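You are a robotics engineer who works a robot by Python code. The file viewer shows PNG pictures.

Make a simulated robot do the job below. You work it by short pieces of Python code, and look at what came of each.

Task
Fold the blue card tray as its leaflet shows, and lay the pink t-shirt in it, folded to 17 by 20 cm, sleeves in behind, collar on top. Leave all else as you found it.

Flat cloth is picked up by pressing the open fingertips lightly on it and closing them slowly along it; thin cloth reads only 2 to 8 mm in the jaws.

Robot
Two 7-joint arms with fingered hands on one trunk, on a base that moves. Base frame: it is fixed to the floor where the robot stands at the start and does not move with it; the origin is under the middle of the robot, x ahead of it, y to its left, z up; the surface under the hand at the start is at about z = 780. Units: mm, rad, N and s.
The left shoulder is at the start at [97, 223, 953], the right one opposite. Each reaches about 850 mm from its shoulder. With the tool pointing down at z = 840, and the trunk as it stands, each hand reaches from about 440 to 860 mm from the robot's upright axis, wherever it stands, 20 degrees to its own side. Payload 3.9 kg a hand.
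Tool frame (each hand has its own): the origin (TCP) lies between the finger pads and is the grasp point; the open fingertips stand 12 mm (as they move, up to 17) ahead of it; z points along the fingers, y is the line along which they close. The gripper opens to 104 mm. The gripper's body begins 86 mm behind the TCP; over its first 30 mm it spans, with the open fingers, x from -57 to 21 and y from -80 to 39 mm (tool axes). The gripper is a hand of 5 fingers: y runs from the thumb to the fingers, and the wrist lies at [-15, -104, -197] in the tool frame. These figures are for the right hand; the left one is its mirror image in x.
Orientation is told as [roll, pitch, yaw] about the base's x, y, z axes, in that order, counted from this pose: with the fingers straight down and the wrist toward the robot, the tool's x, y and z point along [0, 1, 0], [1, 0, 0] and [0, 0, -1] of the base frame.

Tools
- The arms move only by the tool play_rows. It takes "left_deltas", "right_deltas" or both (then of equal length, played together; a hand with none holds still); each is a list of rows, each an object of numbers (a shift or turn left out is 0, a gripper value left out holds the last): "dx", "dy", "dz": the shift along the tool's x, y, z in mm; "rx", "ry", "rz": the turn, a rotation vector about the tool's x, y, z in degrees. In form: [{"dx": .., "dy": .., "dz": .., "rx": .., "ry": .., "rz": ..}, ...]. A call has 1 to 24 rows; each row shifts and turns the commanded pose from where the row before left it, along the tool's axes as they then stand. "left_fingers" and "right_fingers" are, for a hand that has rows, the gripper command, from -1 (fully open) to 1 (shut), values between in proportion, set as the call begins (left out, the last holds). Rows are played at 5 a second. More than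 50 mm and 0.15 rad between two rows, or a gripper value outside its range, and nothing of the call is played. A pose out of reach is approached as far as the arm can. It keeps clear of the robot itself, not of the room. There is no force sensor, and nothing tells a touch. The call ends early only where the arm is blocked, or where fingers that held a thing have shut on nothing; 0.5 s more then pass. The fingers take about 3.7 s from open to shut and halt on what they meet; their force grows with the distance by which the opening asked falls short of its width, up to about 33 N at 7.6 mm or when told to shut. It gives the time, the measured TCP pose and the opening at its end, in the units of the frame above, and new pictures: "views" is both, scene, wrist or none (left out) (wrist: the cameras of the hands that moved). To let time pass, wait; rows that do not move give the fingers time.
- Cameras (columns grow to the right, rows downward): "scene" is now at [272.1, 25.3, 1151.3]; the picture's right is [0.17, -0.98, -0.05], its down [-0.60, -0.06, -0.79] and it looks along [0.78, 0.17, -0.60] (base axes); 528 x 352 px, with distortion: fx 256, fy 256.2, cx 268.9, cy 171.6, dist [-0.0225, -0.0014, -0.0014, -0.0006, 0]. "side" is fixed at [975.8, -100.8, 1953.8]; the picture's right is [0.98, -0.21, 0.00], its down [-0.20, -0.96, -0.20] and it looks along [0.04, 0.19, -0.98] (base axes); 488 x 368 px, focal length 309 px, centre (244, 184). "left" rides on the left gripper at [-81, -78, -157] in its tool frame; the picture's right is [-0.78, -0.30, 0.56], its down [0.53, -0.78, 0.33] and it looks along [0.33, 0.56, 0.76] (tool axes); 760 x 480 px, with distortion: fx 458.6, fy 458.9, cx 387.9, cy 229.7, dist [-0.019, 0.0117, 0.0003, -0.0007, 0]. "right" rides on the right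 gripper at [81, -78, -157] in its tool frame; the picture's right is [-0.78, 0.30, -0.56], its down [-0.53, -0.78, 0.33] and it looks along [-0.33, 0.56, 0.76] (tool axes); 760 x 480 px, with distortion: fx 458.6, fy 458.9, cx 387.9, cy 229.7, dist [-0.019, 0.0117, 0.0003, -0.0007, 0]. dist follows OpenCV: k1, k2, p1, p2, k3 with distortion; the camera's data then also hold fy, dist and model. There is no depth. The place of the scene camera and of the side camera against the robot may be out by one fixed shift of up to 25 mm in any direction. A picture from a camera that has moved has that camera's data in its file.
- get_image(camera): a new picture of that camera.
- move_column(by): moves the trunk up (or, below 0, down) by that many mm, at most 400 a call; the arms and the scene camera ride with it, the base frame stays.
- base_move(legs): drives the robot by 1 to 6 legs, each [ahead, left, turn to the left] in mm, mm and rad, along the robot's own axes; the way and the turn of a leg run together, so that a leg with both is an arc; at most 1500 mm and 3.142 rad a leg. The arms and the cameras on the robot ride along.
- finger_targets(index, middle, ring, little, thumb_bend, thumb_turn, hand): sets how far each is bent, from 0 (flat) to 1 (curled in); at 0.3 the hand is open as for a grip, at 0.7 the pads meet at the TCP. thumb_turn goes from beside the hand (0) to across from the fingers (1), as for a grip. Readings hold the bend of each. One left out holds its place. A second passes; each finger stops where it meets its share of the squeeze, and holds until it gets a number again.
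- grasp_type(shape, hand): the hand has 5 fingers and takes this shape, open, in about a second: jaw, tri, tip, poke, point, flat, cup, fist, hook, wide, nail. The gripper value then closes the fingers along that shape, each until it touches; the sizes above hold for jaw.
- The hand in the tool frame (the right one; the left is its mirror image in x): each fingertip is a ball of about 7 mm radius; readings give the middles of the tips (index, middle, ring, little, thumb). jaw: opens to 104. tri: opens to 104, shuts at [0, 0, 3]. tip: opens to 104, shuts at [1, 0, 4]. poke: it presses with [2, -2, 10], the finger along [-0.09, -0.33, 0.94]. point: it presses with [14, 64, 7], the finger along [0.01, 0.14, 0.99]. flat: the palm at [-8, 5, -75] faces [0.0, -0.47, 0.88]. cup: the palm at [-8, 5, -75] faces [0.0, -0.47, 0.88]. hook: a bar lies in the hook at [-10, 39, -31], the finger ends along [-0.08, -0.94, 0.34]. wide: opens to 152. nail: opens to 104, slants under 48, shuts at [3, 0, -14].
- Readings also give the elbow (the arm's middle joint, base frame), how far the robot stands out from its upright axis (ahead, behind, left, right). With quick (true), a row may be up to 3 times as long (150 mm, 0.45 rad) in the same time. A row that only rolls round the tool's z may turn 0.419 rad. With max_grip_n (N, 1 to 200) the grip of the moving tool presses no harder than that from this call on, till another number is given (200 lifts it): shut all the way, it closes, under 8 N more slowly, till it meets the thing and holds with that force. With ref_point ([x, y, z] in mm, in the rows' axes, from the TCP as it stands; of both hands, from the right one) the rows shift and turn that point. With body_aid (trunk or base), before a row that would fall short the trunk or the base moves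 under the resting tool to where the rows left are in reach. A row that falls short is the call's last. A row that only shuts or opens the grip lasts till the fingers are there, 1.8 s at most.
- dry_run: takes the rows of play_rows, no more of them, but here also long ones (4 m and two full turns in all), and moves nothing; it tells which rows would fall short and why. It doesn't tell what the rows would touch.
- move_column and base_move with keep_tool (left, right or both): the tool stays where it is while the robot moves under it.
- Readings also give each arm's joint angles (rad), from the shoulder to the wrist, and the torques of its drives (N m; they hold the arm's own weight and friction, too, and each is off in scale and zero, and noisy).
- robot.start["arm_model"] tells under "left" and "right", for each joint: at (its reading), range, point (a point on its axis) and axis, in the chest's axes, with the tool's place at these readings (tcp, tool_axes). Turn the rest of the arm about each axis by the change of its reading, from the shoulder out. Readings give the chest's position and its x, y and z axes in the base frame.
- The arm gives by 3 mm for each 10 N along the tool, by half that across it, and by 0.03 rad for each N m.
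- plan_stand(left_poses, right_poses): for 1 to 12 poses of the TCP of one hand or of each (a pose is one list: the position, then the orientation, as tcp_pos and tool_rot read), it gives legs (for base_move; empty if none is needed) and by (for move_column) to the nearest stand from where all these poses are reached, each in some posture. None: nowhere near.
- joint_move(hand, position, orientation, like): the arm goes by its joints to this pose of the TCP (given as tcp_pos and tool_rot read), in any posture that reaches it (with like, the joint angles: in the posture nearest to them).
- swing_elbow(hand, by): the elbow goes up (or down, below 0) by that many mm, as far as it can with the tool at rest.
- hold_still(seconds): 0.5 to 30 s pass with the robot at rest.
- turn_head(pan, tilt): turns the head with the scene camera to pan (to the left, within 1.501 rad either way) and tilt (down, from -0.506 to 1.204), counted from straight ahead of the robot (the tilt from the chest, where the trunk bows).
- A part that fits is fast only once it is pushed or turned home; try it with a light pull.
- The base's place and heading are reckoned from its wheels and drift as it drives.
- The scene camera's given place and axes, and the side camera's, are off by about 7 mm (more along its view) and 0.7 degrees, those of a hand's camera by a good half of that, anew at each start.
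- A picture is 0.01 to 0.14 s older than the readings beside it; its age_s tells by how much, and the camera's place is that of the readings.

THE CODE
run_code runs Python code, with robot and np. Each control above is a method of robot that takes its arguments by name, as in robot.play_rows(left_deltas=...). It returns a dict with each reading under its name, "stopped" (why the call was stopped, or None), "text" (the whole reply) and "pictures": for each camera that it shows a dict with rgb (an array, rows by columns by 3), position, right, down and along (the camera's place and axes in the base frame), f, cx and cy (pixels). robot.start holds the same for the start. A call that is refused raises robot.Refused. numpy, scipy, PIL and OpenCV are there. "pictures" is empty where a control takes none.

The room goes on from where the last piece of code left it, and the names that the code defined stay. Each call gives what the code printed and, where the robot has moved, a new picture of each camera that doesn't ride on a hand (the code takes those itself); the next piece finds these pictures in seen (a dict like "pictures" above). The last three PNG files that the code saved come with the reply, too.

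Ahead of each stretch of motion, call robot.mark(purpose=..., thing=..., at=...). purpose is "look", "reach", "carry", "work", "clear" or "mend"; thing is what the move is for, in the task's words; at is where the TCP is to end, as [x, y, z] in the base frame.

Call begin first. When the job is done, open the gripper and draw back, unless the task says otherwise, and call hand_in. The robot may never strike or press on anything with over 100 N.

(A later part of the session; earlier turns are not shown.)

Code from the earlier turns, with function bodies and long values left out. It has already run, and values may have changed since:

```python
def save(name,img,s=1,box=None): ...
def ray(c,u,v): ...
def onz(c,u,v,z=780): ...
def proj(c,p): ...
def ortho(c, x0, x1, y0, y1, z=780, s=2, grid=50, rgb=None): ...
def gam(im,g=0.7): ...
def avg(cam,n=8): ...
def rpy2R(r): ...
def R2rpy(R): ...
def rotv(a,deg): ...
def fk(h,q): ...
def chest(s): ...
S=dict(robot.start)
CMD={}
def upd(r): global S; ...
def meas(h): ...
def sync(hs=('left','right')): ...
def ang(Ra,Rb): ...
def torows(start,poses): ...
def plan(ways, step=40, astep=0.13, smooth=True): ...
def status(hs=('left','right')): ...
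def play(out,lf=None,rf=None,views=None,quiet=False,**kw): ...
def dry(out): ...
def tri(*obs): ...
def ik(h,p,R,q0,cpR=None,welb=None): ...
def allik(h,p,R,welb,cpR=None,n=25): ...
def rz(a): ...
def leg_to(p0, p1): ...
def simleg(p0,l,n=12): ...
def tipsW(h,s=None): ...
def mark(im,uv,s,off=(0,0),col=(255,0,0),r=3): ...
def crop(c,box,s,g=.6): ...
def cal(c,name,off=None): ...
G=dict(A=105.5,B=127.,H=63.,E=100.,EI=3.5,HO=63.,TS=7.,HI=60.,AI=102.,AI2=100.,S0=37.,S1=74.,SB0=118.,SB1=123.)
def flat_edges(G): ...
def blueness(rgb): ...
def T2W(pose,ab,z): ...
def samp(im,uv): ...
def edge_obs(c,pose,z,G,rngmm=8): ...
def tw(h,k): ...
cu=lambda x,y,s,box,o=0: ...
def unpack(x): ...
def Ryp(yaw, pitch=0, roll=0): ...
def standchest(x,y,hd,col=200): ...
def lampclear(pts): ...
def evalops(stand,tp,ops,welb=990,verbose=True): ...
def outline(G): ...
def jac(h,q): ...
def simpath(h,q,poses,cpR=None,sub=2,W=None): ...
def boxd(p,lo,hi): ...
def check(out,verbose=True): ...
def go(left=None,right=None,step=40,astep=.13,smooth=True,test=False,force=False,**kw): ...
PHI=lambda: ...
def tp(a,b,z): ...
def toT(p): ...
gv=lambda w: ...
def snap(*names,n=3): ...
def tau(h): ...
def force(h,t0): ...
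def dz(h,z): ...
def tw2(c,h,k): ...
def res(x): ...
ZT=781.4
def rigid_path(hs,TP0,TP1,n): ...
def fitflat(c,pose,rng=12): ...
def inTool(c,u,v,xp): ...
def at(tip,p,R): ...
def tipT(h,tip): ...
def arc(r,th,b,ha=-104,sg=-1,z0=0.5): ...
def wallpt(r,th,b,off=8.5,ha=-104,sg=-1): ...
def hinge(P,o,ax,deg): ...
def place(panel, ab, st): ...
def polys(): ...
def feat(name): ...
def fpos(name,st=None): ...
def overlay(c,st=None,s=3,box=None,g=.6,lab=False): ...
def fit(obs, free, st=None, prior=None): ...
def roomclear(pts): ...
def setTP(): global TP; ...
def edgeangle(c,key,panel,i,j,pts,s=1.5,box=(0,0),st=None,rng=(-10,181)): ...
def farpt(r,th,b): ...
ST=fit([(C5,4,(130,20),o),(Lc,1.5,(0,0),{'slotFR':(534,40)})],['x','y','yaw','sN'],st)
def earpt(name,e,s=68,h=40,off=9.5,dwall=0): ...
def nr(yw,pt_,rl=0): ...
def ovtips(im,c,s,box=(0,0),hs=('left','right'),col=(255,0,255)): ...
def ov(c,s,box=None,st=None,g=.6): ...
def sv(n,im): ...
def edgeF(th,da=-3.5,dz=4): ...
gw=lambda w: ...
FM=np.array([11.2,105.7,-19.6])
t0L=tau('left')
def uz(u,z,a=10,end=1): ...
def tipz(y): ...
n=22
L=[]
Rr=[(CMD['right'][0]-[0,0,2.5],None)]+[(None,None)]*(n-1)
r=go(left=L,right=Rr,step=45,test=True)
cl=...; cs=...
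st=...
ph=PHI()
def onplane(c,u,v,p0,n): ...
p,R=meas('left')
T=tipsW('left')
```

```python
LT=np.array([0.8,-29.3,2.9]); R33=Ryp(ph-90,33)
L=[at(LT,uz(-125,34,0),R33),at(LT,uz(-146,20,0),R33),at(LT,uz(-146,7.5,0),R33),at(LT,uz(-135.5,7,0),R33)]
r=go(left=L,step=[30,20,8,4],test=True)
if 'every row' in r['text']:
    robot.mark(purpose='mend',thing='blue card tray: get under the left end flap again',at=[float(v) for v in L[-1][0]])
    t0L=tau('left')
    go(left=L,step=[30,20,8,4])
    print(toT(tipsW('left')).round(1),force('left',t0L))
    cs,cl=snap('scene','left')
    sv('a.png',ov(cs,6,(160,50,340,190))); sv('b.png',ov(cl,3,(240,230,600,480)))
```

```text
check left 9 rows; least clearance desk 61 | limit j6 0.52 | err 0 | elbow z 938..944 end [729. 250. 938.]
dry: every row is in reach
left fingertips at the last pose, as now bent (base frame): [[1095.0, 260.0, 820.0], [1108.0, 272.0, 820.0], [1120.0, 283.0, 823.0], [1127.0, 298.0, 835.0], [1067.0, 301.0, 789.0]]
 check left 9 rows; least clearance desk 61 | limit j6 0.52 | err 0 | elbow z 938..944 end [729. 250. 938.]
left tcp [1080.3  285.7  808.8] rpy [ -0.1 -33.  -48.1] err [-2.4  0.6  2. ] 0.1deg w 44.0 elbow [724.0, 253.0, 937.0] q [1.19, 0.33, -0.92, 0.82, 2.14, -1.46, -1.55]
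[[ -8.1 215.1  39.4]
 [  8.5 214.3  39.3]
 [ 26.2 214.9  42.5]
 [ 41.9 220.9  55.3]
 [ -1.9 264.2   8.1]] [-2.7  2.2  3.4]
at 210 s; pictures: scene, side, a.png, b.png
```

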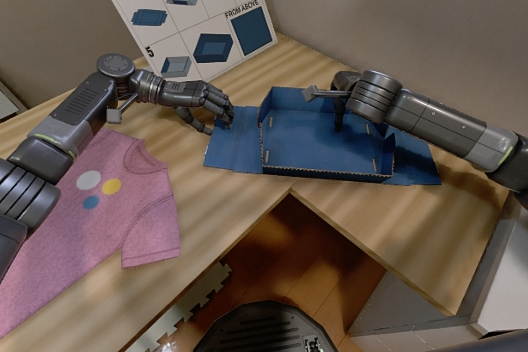

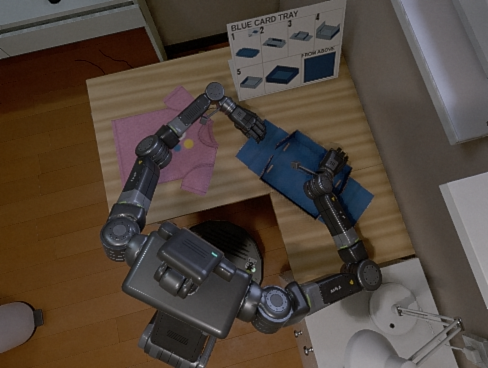

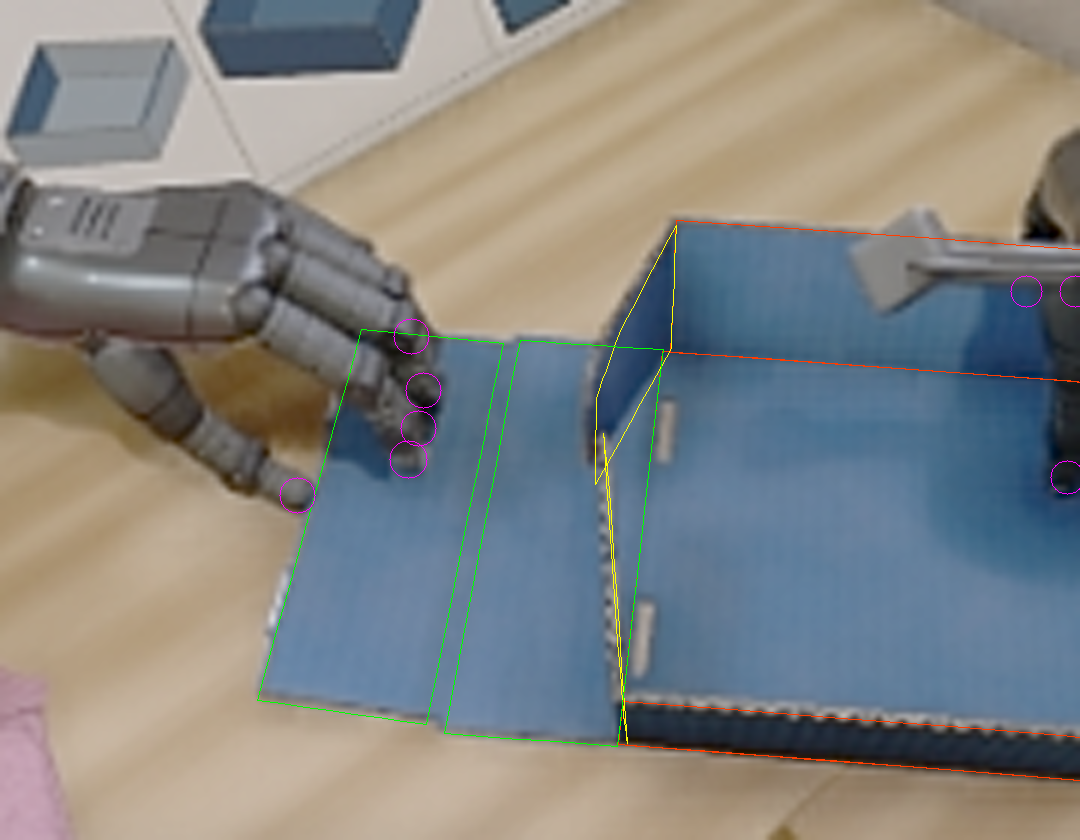

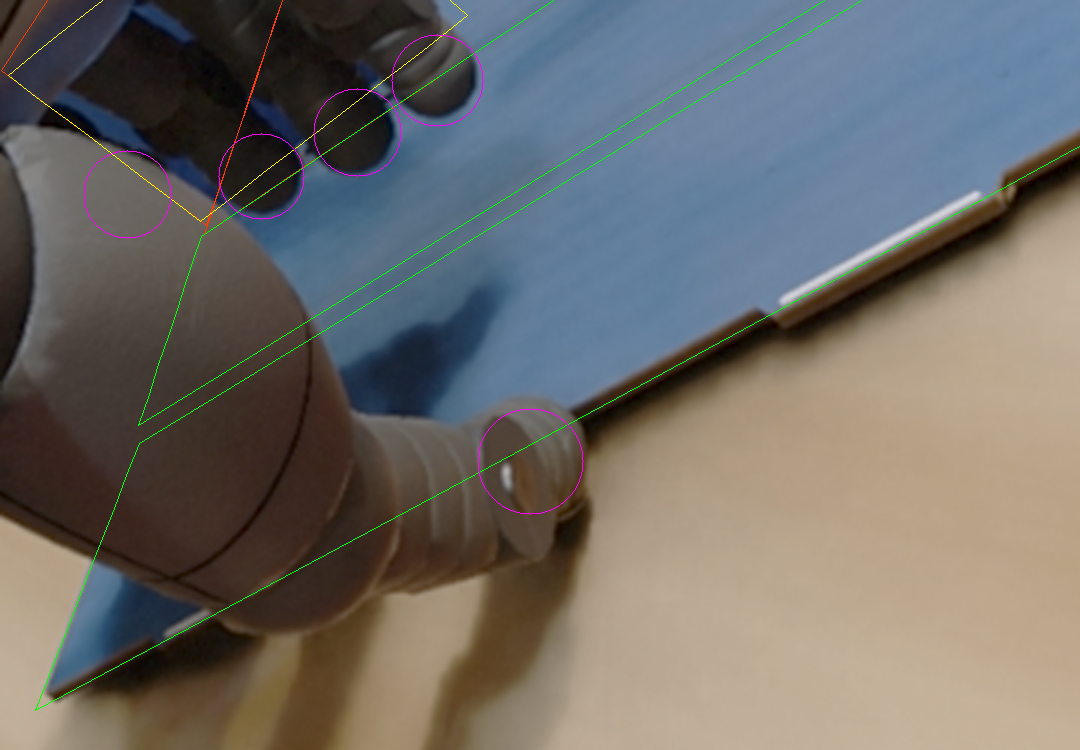

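```python
L=[at(LT,uz(-134.2,10,0),R33),at(LT,uz(-132.5,15,0),R33),at(LT,uz(-129,21,0),R33),at(LT,uz(-123,27,0),R33)]
robot.mark(purpose='work',thing='blue card tray: raise the left end wall',at=[float(v) for v in L[-1][0]])
go(left=L,step=9)
print(toT(tipsW('left')).round(1),force('left',t0L))
cs,cl=snap('scene','left')
sv('a.png',ov(cs,6,(160,50,340,190))); sv('b.png',ov(cl,1.5))
```

```text
check left 4 rows; least clearance desk 64 | limit j6 0.55 | err 0 | elbow z 939..942 end [727. 252. 942.]
left tcp [1087.9  277.5  826.9] rpy [ -0.2 -32.8 -47.9] err [-3.1  1.7  0.1] 0.3deg w 48.2 elbow [722.0, 255.0, 940.0] q [1.2, 0.34, -0.92, 0.9, 2.12, -1.43, -1.48]
[[ -7.8 203.8  57.4]
 [  8.8 203.1  57.3]
 [ 26.5 203.8  60.5]
 [ 42.2 209.7  73.3]
 [ -1.7 258.5  23.2]] [-2.2  4.3 -1.5]
at 211 s; pictures: scene, side, a.png, b.png
```

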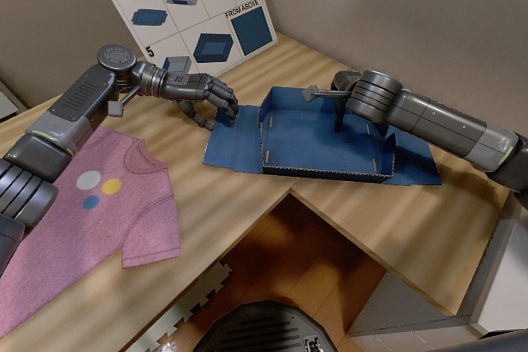

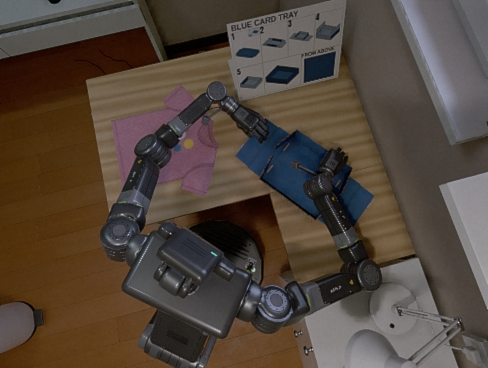

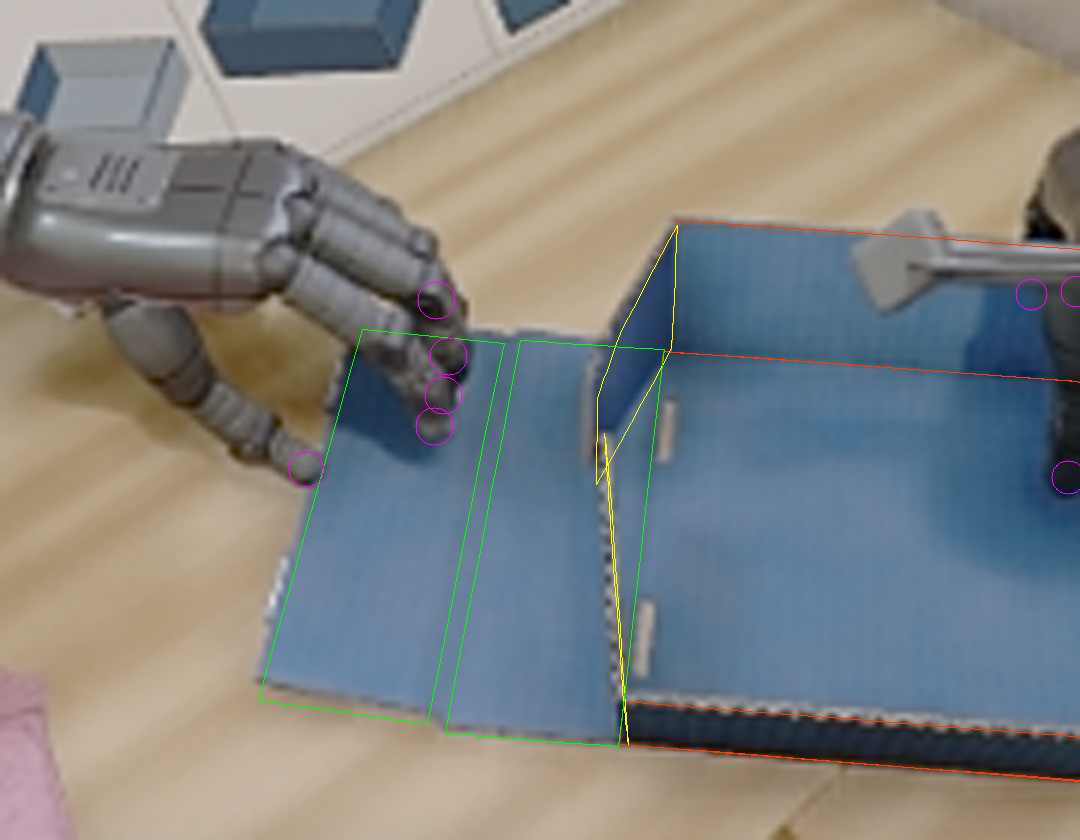

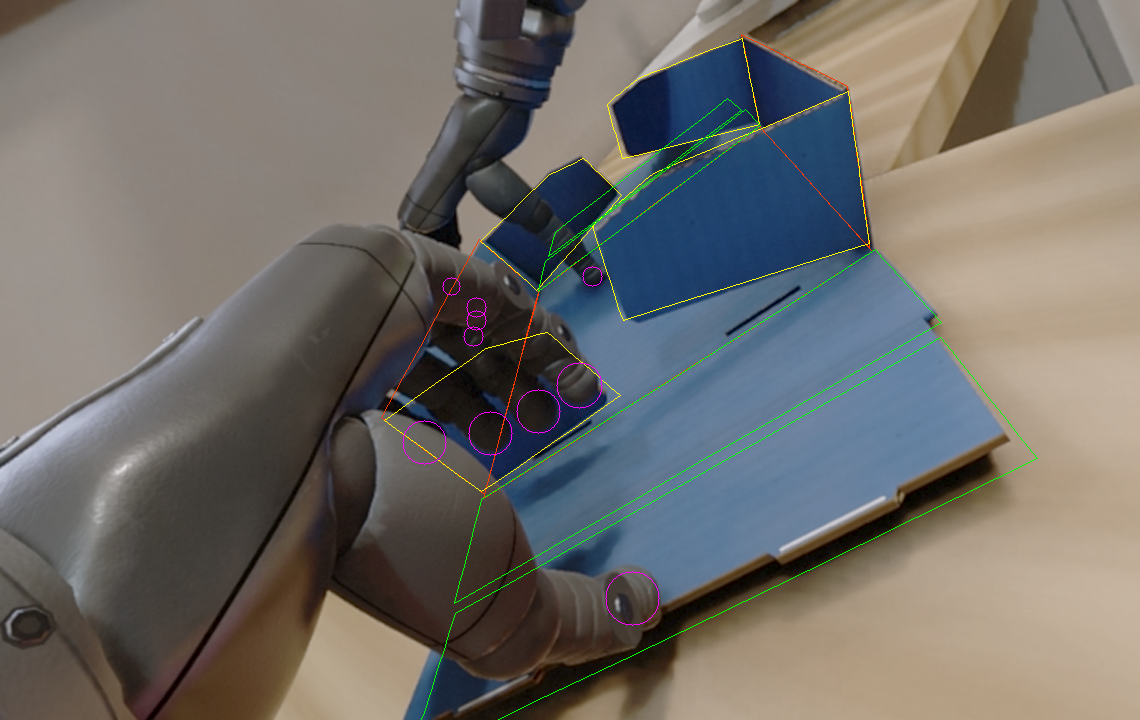

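```python
L=[at(LT,uz(-123,35,0),R33),at(LT,uz(-121,44,0),R33),at(LT,uz(-115,56,0),R33),at(LT,uz(-106,68,0),R33)]
go(left=L,step=16)
print(toT(tipsW('left')).round(1),force('left',t0L),S['left_width'])
cs,cl=snap('scene','left')
sv('a.png',ov(cs,6,(160,40,340,190))); sv('b.png',ov(cl,1.5))
```

```text
check left 4 rows; least clearance leaflet 71 | limit j6 0.57 | err 0 | elbow z 944..953 end [727. 258. 953.]
left tcp [1100.5  262.5  867.7] rpy [ -0.1 -33.1 -48.2] err [-1.8 -0.7 -0.1] 0.2deg w 44.2 elbow [724.0, 259.0, 950.0] q [1.23, 0.34, -0.9, 0.99, 2.12, -1.4, -1.37]
[[ -8.5 184.3  98.4]
 [  8.1 183.5  98.3]
 [ 25.8 184.2 101.5]
 [ 41.5 190.1 114.3]
 [ -2.8 232.9  68. ]] [ 0.2 -0.1 -0.3] 44.2
at 213 s; pictures: scene, side, a.png, b.png
```

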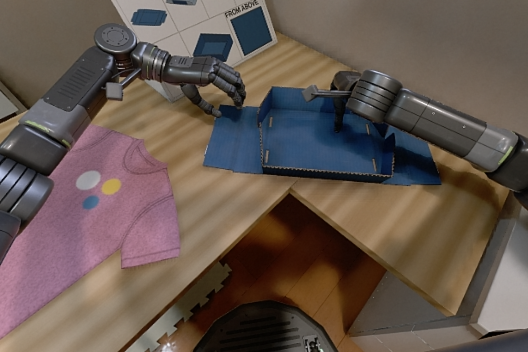

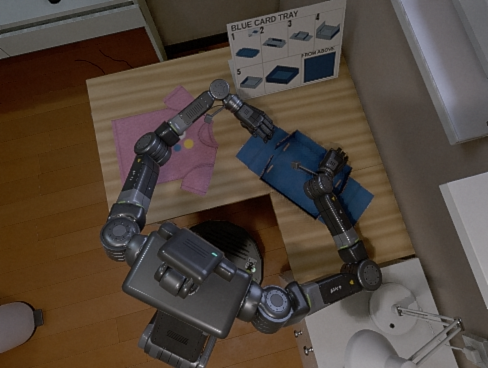

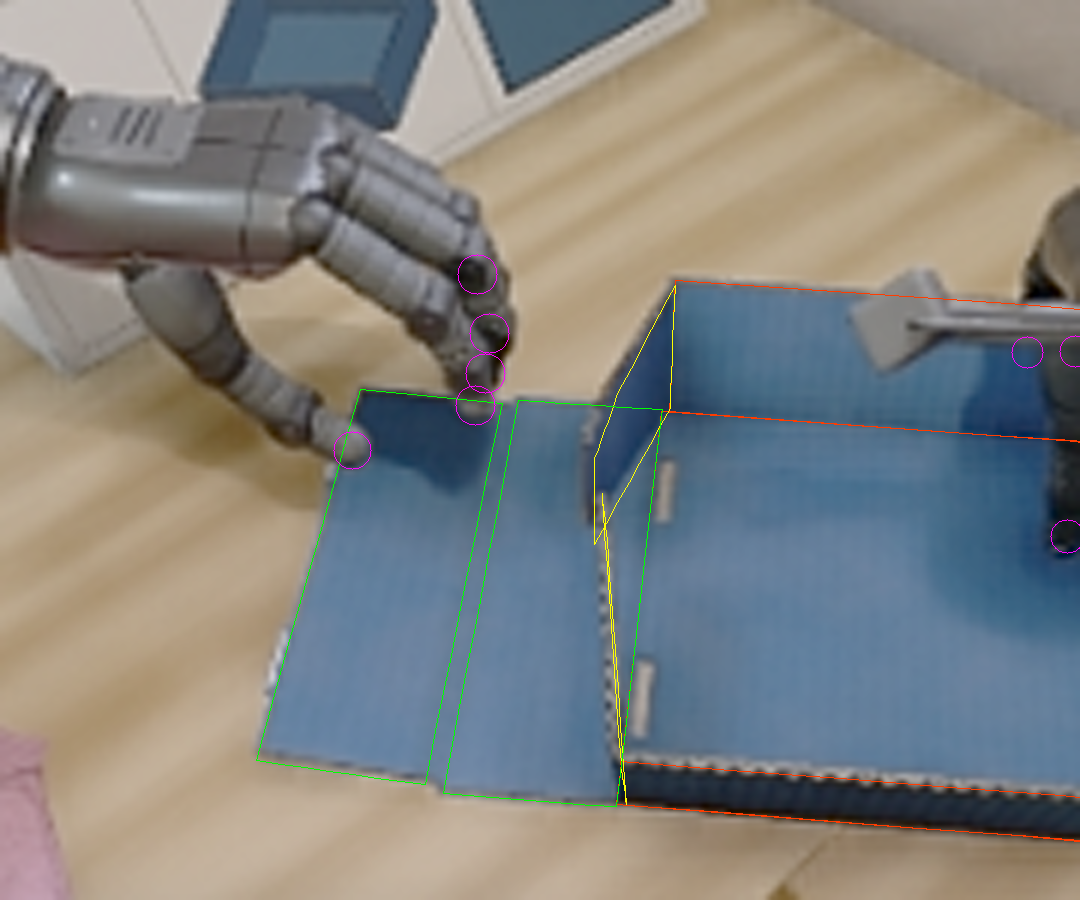

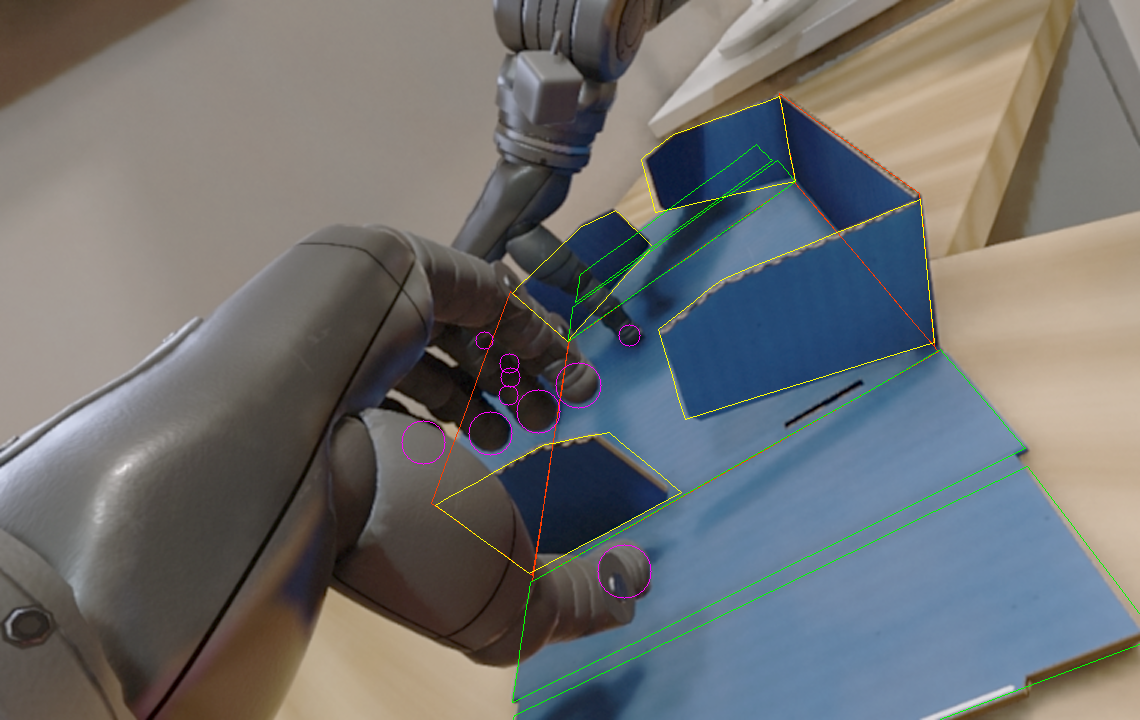

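```python
ST.update(tL=6,eFL=71)
robot.mark(purpose='mend',thing='blue card tray: get under the left end flap again',at=[float(v) for v in at(FM,uz(-140,6,10),Ryp(ph-90,0))[0]])
upd(robot.grasp_type(shape='flat',hand='left')); print(S['left_fingertips'],S['left_bend'])
R00=Ryp(ph-90,0)
L=[at(FM,uz(-100,70,10),Ryp(ph-90,14)),at(FM,uz(-146,18,10),R00),at(FM,uz(-143,5.5,10),R00)]
r=go(left=L,step=[40,30,8],test=True)
if 'every row' in r['text']:
    go(left=L,step=[40,30,8]); t0L=tau('left')
    print(S['left_fingertips'],toT(tipsW('left')).round(1))
    cs,cl=snap('scene','left')
    sv('a.png',ov(cs,6,(150,50,330,190))); sv('b.png',ov(cl,3,(140,0,560,200)))
```

```text
[[-11.2, 92.1, -20.2], [10.1, 99.0, -12.2], [33.0, 93.8, -20.3], [54.3, 72.2, -32.2], [-44.3, 54.2, -47.7]] [0.04, 0.05, 0.03, 0.08, 0.34, 0.18]
 check left 9 rows; least clearance leaflet 82 | limit j6 0.47 | err 0 | elbow z 958..988 end [705. 275. 983.]
dry: every row is in reach
left fingertips at the last pose, as now bent (base frame): [[1044.0, 309.0, 788.0], [1064.0, 318.0, 780.0], [1078.0, 337.0, 788.0], [1079.0, 368.0, 800.0], [993.0, 315.0, 815.0]]
 check left 9 rows; least clearance leaflet 82 | limit j6 0.47 | err 0 | elbow z 958..988 end [705. 275. 983.]
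left tcp [990.8 385.5 767.3] rpy [ -0.1  -0.1 -48.3] err [-0.7 -0.8 -0. ] 0.2deg w 0.0 elbow [701.0, 277.0, 980.9] q [1.33, 0.44, -1.12, 0.82, 1.78, -1.5, -1.52]
[[-12.5, 95.8, -23.9], [11.3, 106.4, -19.3], [31.6, 98.0, -24.6], [54.1, 75.4, -36.4], [-40.2, 55.8, -47.7]] [[-15.  279.4  10. ]
 [  8.8 268.8   5.4]
 [ 29.1 277.1  10.6]
 [ 51.7 299.7  22.3]
 [-42.5 319.6  33.8]]
at 217 s; pictures: scene, side, a.png, b.png
```

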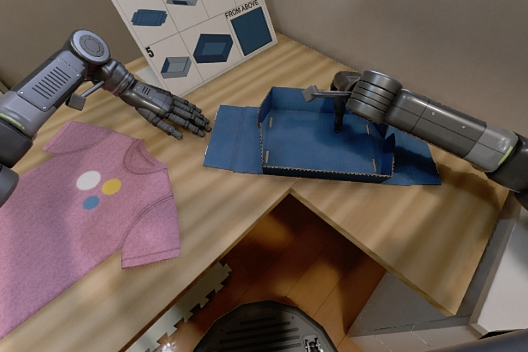

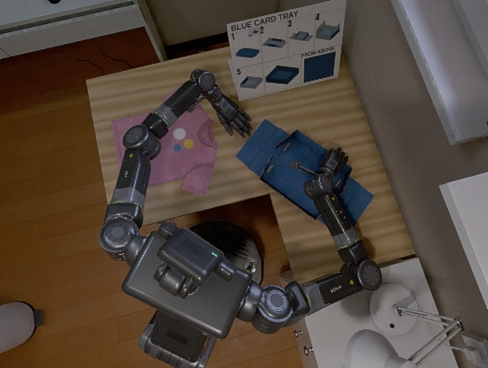

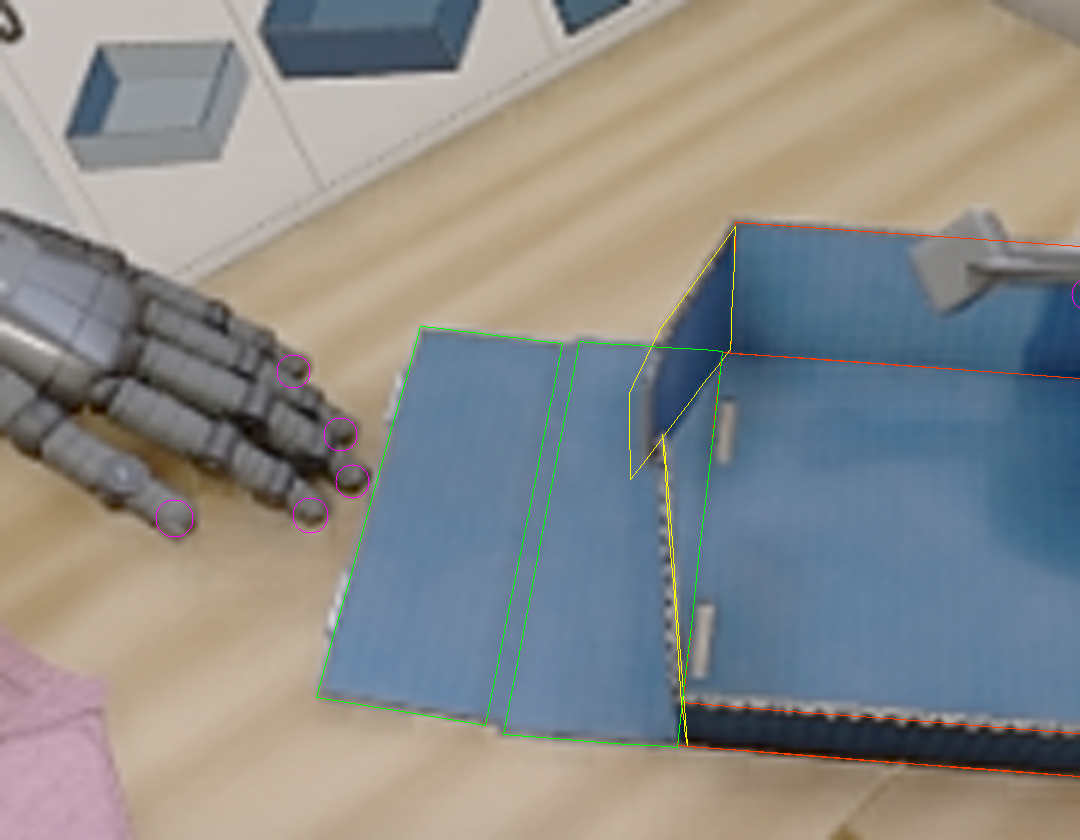

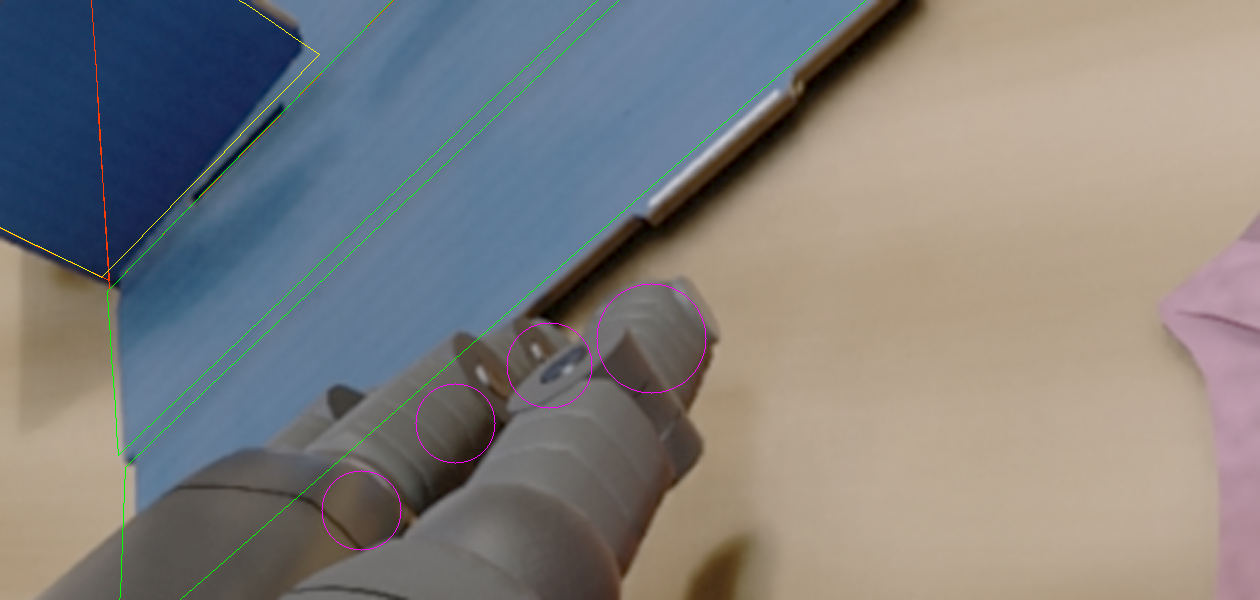

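```python
def Lp(u,z,p,a=10): return at(FM,uz(u,z,a),Ryp(ph-90,p))
L=[Lp(-139,4.5,0),Lp(-134.5,4.5,0),Lp(-133.5,6,2),Lp(-133,10,5),Lp(-131.5,15,8),Lp(-128,20,11),Lp(-122,24,13)]
robot.mark(purpose='work',thing='blue card tray: raise the left end wall',at=[float(v) for v in L[-1][0]])
go(left=L,step=12)
print(S['left_fingertips'],toT(tipsW('left')).round(1),force('left',t0L))
cs,cl=snap('scene','left')
sv('a.png',ov(cs,6,(150,50,330,190))); sv('b.png',ov(cl,1.5))
```

```text
check left 7 rows; least clearance desk 77 | limit j6 0.47 | err 0 | elbow z 966..981 end [716. 266. 966.]
left tcp [1010.2  364.3  762.6] rpy [  0.  -13.1 -48.2] err [-0.1 -1.1  0.1] 0.1deg w 0.0 elbow [710.0, 270.0, 965.0] q [1.28, 0.4, -1.04, 0.71, 1.94, -1.52, -1.63]
[[-12.5, 95.8, -23.9], [9.5, 107.1, -21.4], [31.6, 98.0, -24.6], [54.1, 75.4, -36.4], [-40.2, 55.8, -47.7]] [[-14.5 258.6  26.2]
 [  7.5 247.   26.4]
 [ 29.6 256.5  27.4]
 [ 52.1 281.2  33.8]
 [-42.2 302.9  40.3]] [ 0.5  1.6 -1.7]
at 219 s; pictures: scene, side, a.png, b.png
```

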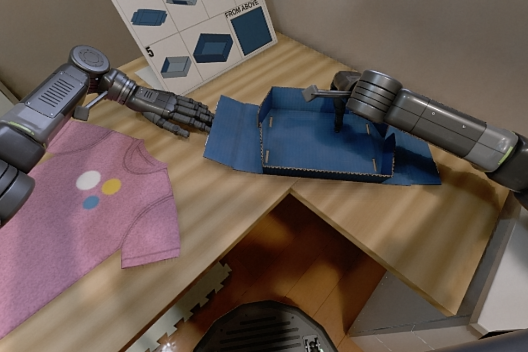

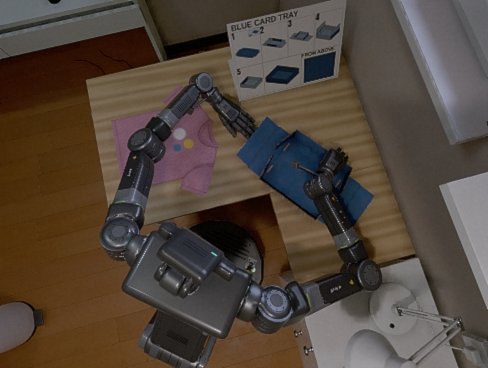

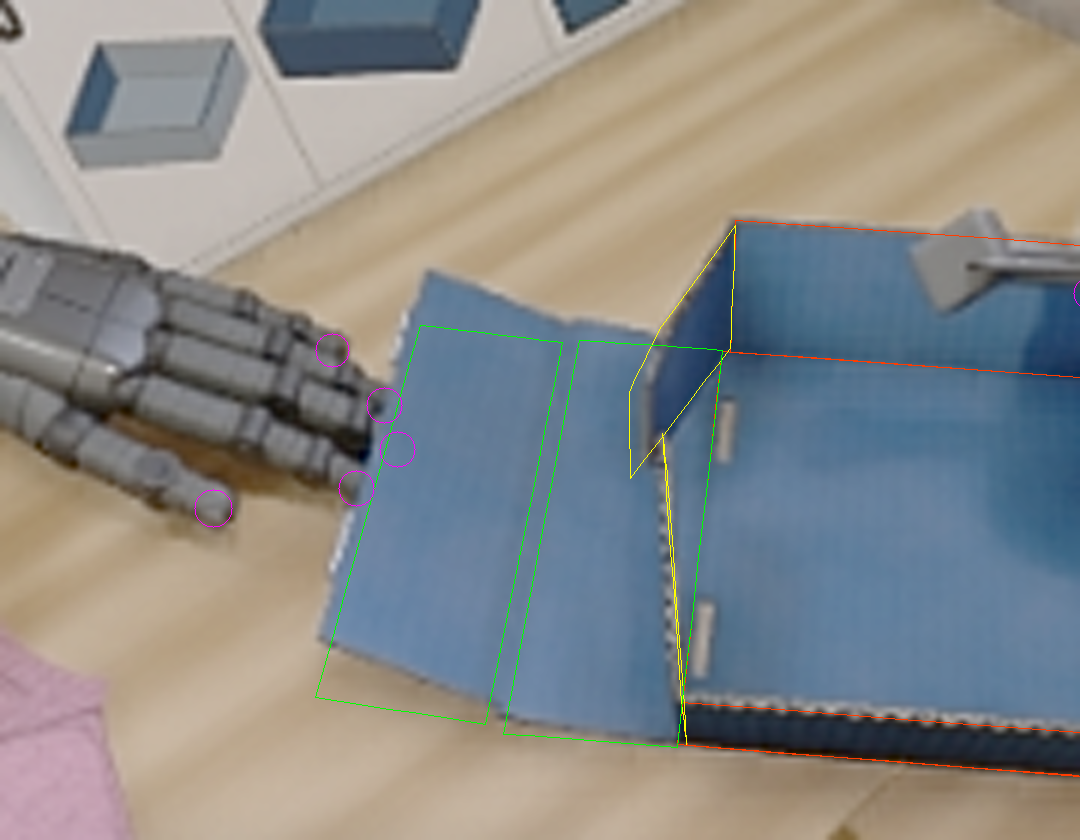

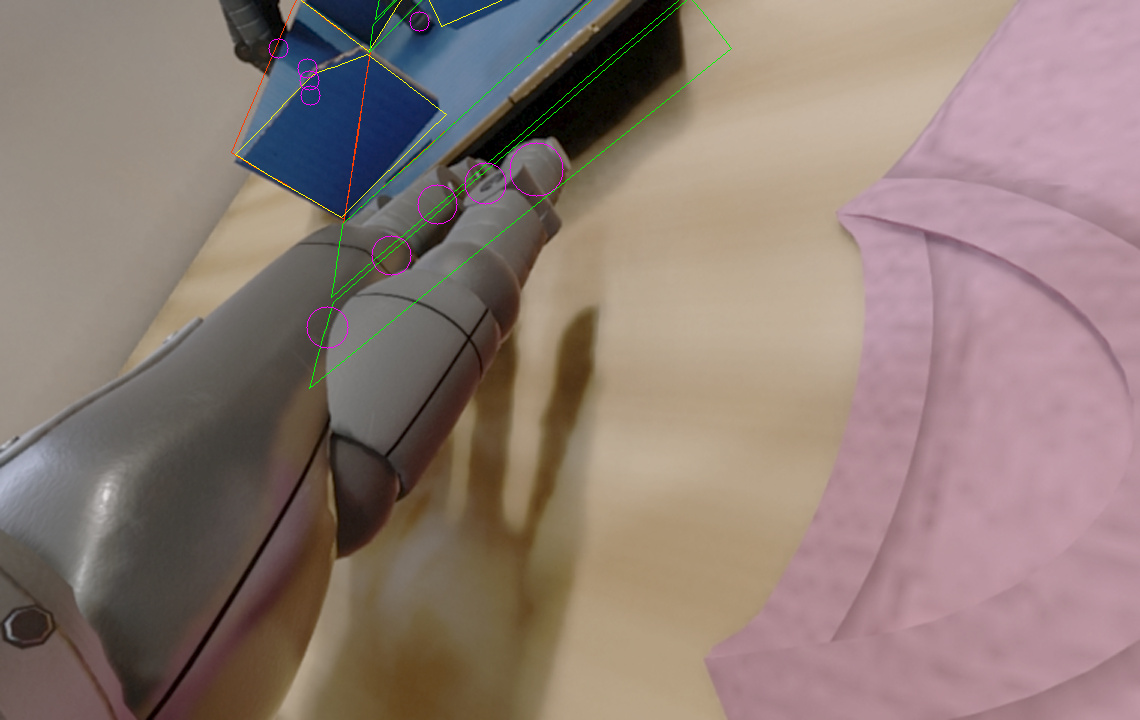

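```python
L=[Lp(-108,26,14),Lp(-92,31,14),Lp(-76,40,14),Lp(-58,55,14),Lp(-37,70,14),Lp(-17,79,14),Lp(1,82,14)]
go(left=L,step=14)
print(S['left_fingertips'],toT(tipsW('left')).round(1),toT(tipsW('right')).round(1),force('left',t0L))
cs,cl,cr=snap('scene','left','right')
st=dict(ST,oL=86,tL=18,iL=16,eFL=88,eNL=88)
sv('a.png',ov(cs,6,(190,30,370,190),st)); sv('b.png',ov(cl,1.5,None,st))
```

```text
check left 14 rows; least clearance leaflet 71 | limit j6 0.49 | err 0 | elbow z 961..968 end [732. 262. 968.]
left tcp [1091.7  272.7  820.6] rpy [  0.1 -14.5 -48. ] err [-1.1 -0.5  1.8] 0.5deg w 0.0 elbow [728.0, 265.0, 966.0] q [1.29, 0.34, -1.06, 1.04, 1.91, -1.36, -1.27]
[[-12.5, 95.8, -23.9], [10.8, 107.6, -20.7], [31.6, 98.0, -24.6], [54.1, 75.4, -36.4], [-40.2, 55.8, -47.7]] [[-14.7 137.   86.3]
 [  8.6 124.9  86.2]
 [ 29.4 135.2  87.6]
 [ 51.8 160.1  93.4]
 [-42.6 181.6  99.3]] [[126.2 -28.9  28.6]
 [125.3 -47.6  32.1]
 [125.5 -62.9  35.9]
 [139.1 -86.7  54.9]
 [ 37.9 -43.3   9.5]] [-1.8  4.5  0. ]
at 222 s; pictures: scene, side, a.png, b.png
```

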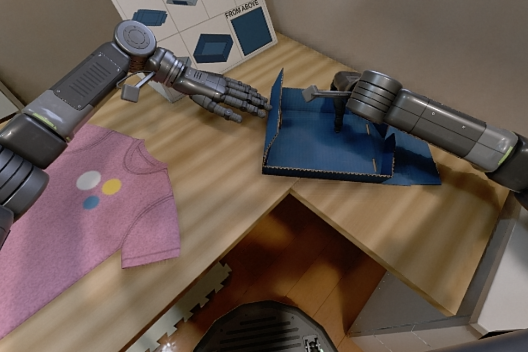

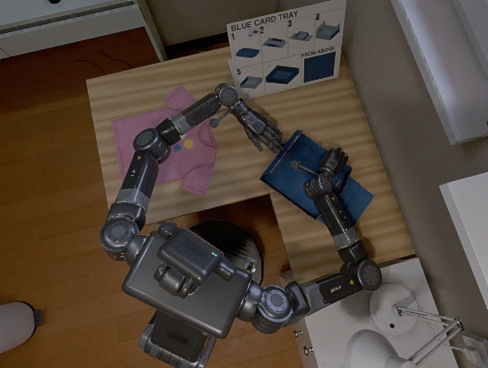

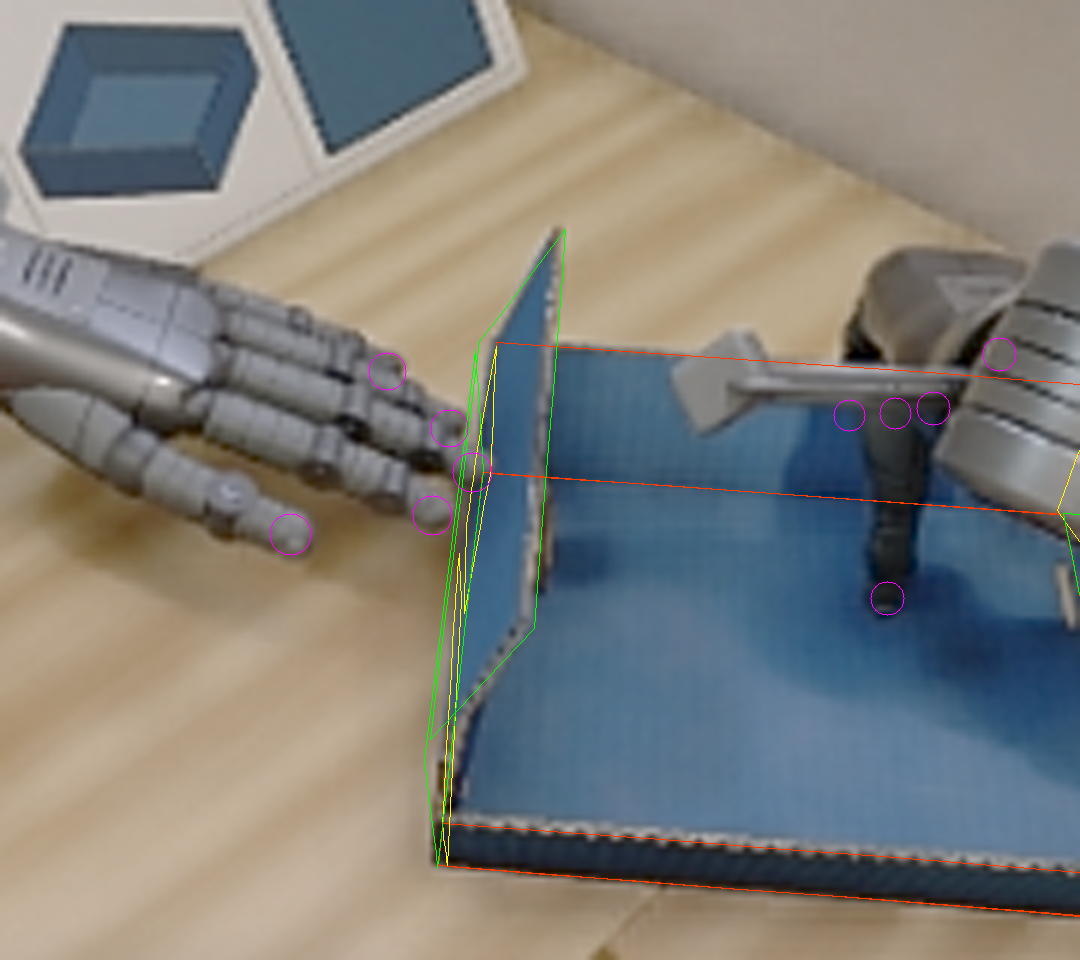

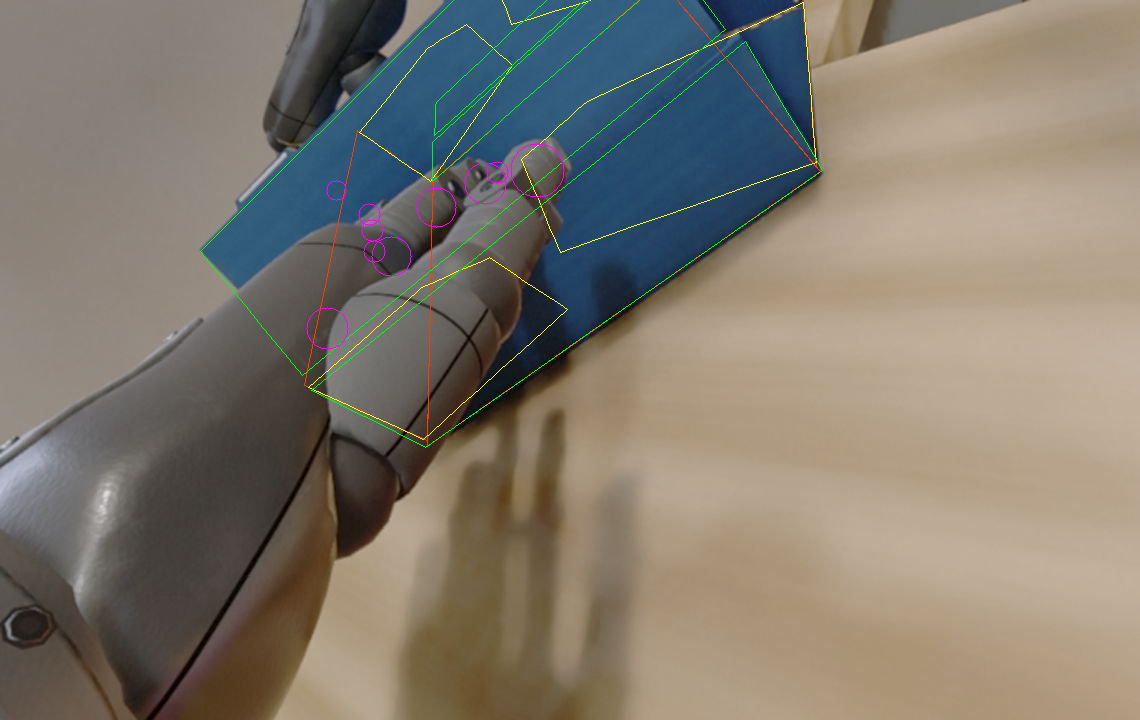

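```python
robot.mark(purpose='work',thing='blue card tray: roll the left inner wall over',at=[float(v) for v in at(LT,uz(-10,48,0),Ryp(ph-90,33))[0]])
upd(robot.grasp_type(shape='jaw',hand='left'))
print(S['left_fingertips'],toT(tipsW('left')).round(1))
n=11; L=[]
for k in range(1,n+1):
    s=k/n; y=59+(29-59)*s
    u=np.interp(s,[0,.5,1],[-39,-31,-18]); z=np.interp(s,[0,.5,1],[52,67,78]); p=np.interp(s,[0,1],[14,33])
    L.append(at(np.array([0,y,4]),uz(u,z,-2),Ryp(ph-90,p)))
go(left=L,step=45,lf=gv(44))
print(S['left_fingertips'],toT(tipsW('left')).round(1))
cs,cl=snap('scene','left')
sv('a.png',ov(cs,6,(170,20,350,190),dict(ST,oL=65,tL=18,iL=16))); sv('b.png',ov(cl,1.5,None,dict(ST,oL=65,tL=18,iL=16)))
```

```text
[[-6.1, 59.1, 2.6], [11.0, 71.9, -0.2], [28.4, 69.6, -3.1], [45.1, 60.7, -21.5], [-10.1, -52.6, 3.8]] [[ -8.7 164.9  58.8]
 [  8.3 153.3  65.1]
 [ 25.7 156.3  67.4]
 [ 42.3 169.9  82.8]
 [-12.4 272.   27.1]]
 check left 11 rows; least clearance desk 82 | limit j6 0.64 | err 0 | elbow z 940..967 end [742. 244. 940.]
left tcp [1126.5  232.8  847.6] rpy [ -0.2 -33.2 -48. ] err [-0.6 -0.9  0.6] 0.3deg w 43.8 elbow [738.0, 249.0, 938.0] q [1.2, 0.28, -0.94, 1.01, 2.1, -1.32, -1.36]
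[[-6.3, 29.3, 4.0], [10.9, 29.7, 3.7], [28.0, 29.7, -0.5], [42.4, 32.1, -11.7], [0.3, -30.8, 3.0]] [[ -9.3 144.2  78.9]
 [  7.9 144.   79.3]
 [ 25.  146.3  82.8]
 [ 39.4 150.4  93.4]
 [ -2.8 195.   46.8]]
at 226 s; pictures: scene, side, a.png, b.png
```

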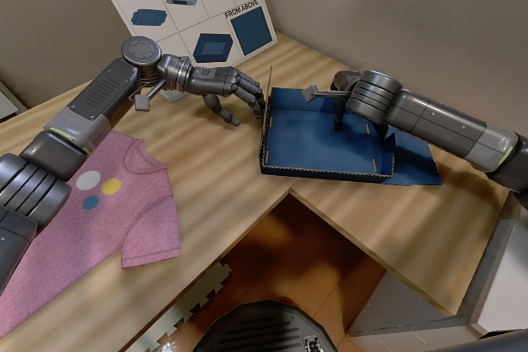

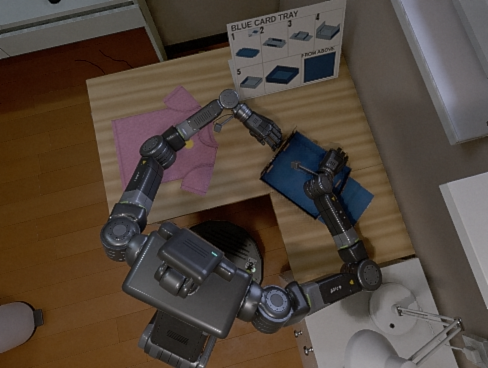

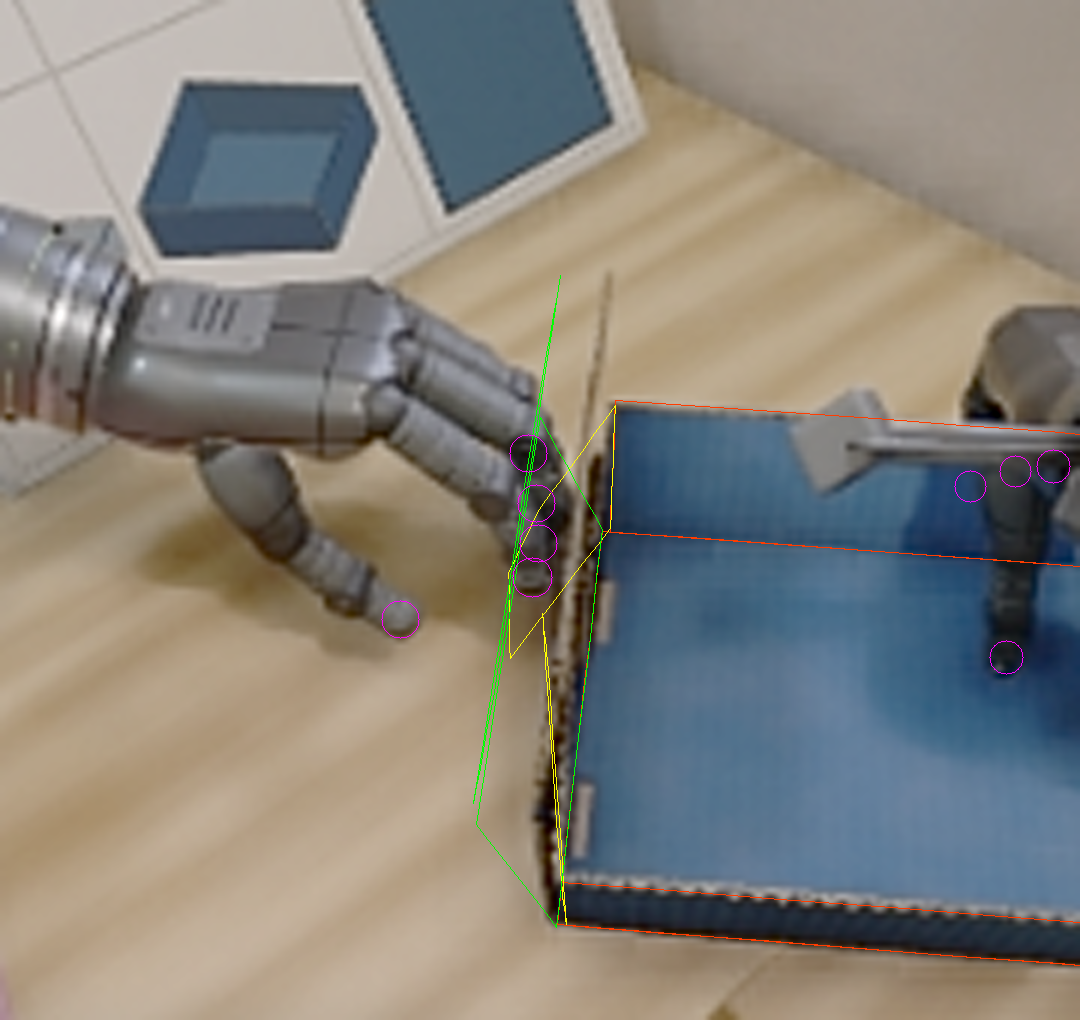

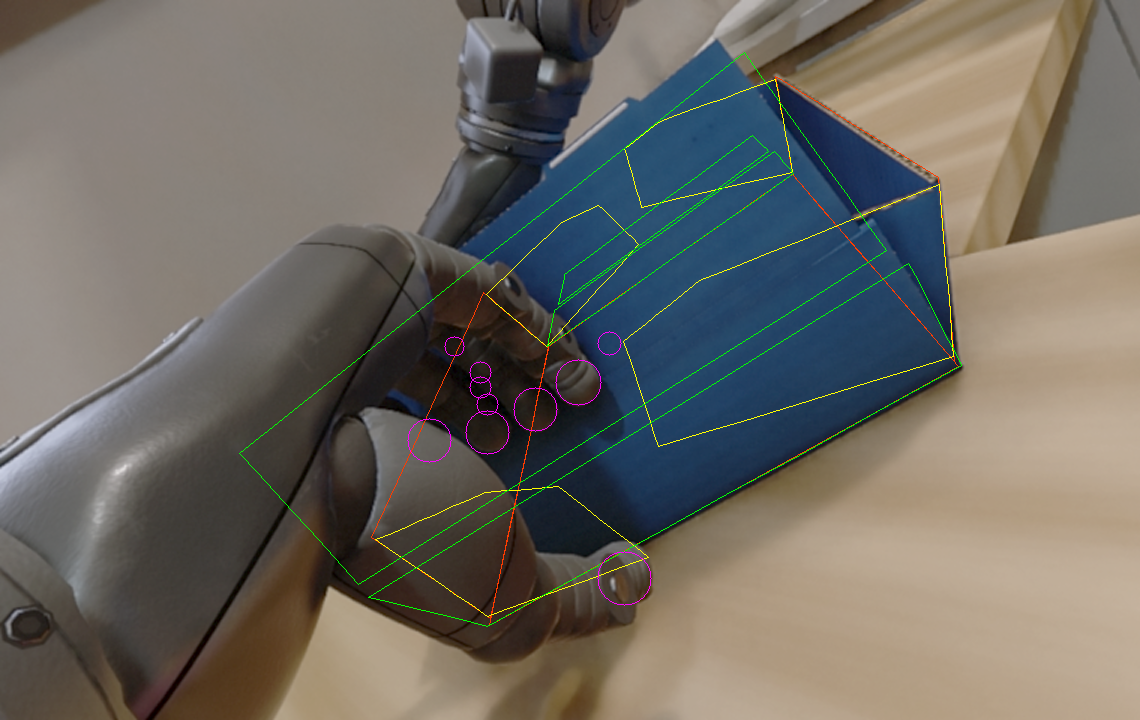

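```python
LT=np.array([0.3,-30.5,3.0])
def Lt(u,z,p,a=-2): return at(LT,uz(u,z,a),Ryp(ph-90,p))
go(left=[Lt(-50,49,33),Lt(-30,49,33),Lt(-11,47,32)],step=9)
print(S['left_fingertips'],toT(tipsW('left')).round(1),force('left',t0L))
cs,cl,cr=snap('scene','left','right')
st=dict(ST,oL=92,tL=42,iL=38,eFL=92,eNL=92)
sv('a.png',ov(cs,6,(190,30,370,190),st)); sv('b.png',ov(cl,1.5,None,st)); sv('c.png',crop(cs,(190,30,370,190),6))
```

```text
check left 9 rows; least clearance desk 81 | limit j2 0.60 | err 0 | elbow z 938..940 end [766. 235. 938.]
left tcp [1161.5  192.6  851.1] rpy [ -0.1 -32.9 -48.1] err [-4.   2.2  4. ] 0.9deg w 45.0 elbow [762.0, 237.0, 935.0] q [1.19, 0.2, -0.96, 1.04, 2.04, -1.24, -1.3]
[[-6.3, 29.3, 4.0], [10.9, 29.7, 3.7], [28.0, 29.7, -0.5], [42.4, 32.1, -11.7], [0.3, -30.8, 3.0]] [[-10.1  90.8  82.3]
 [  7.1  90.6  82.7]
 [ 24.2  92.9  86.2]
 [ 38.6  96.9  96.9]
 [ -3.5 141.8  50.5]] [-6.6  9.2  3.1]
at 229 s; pictures: scene, side, a.png, b.png, c.png
```

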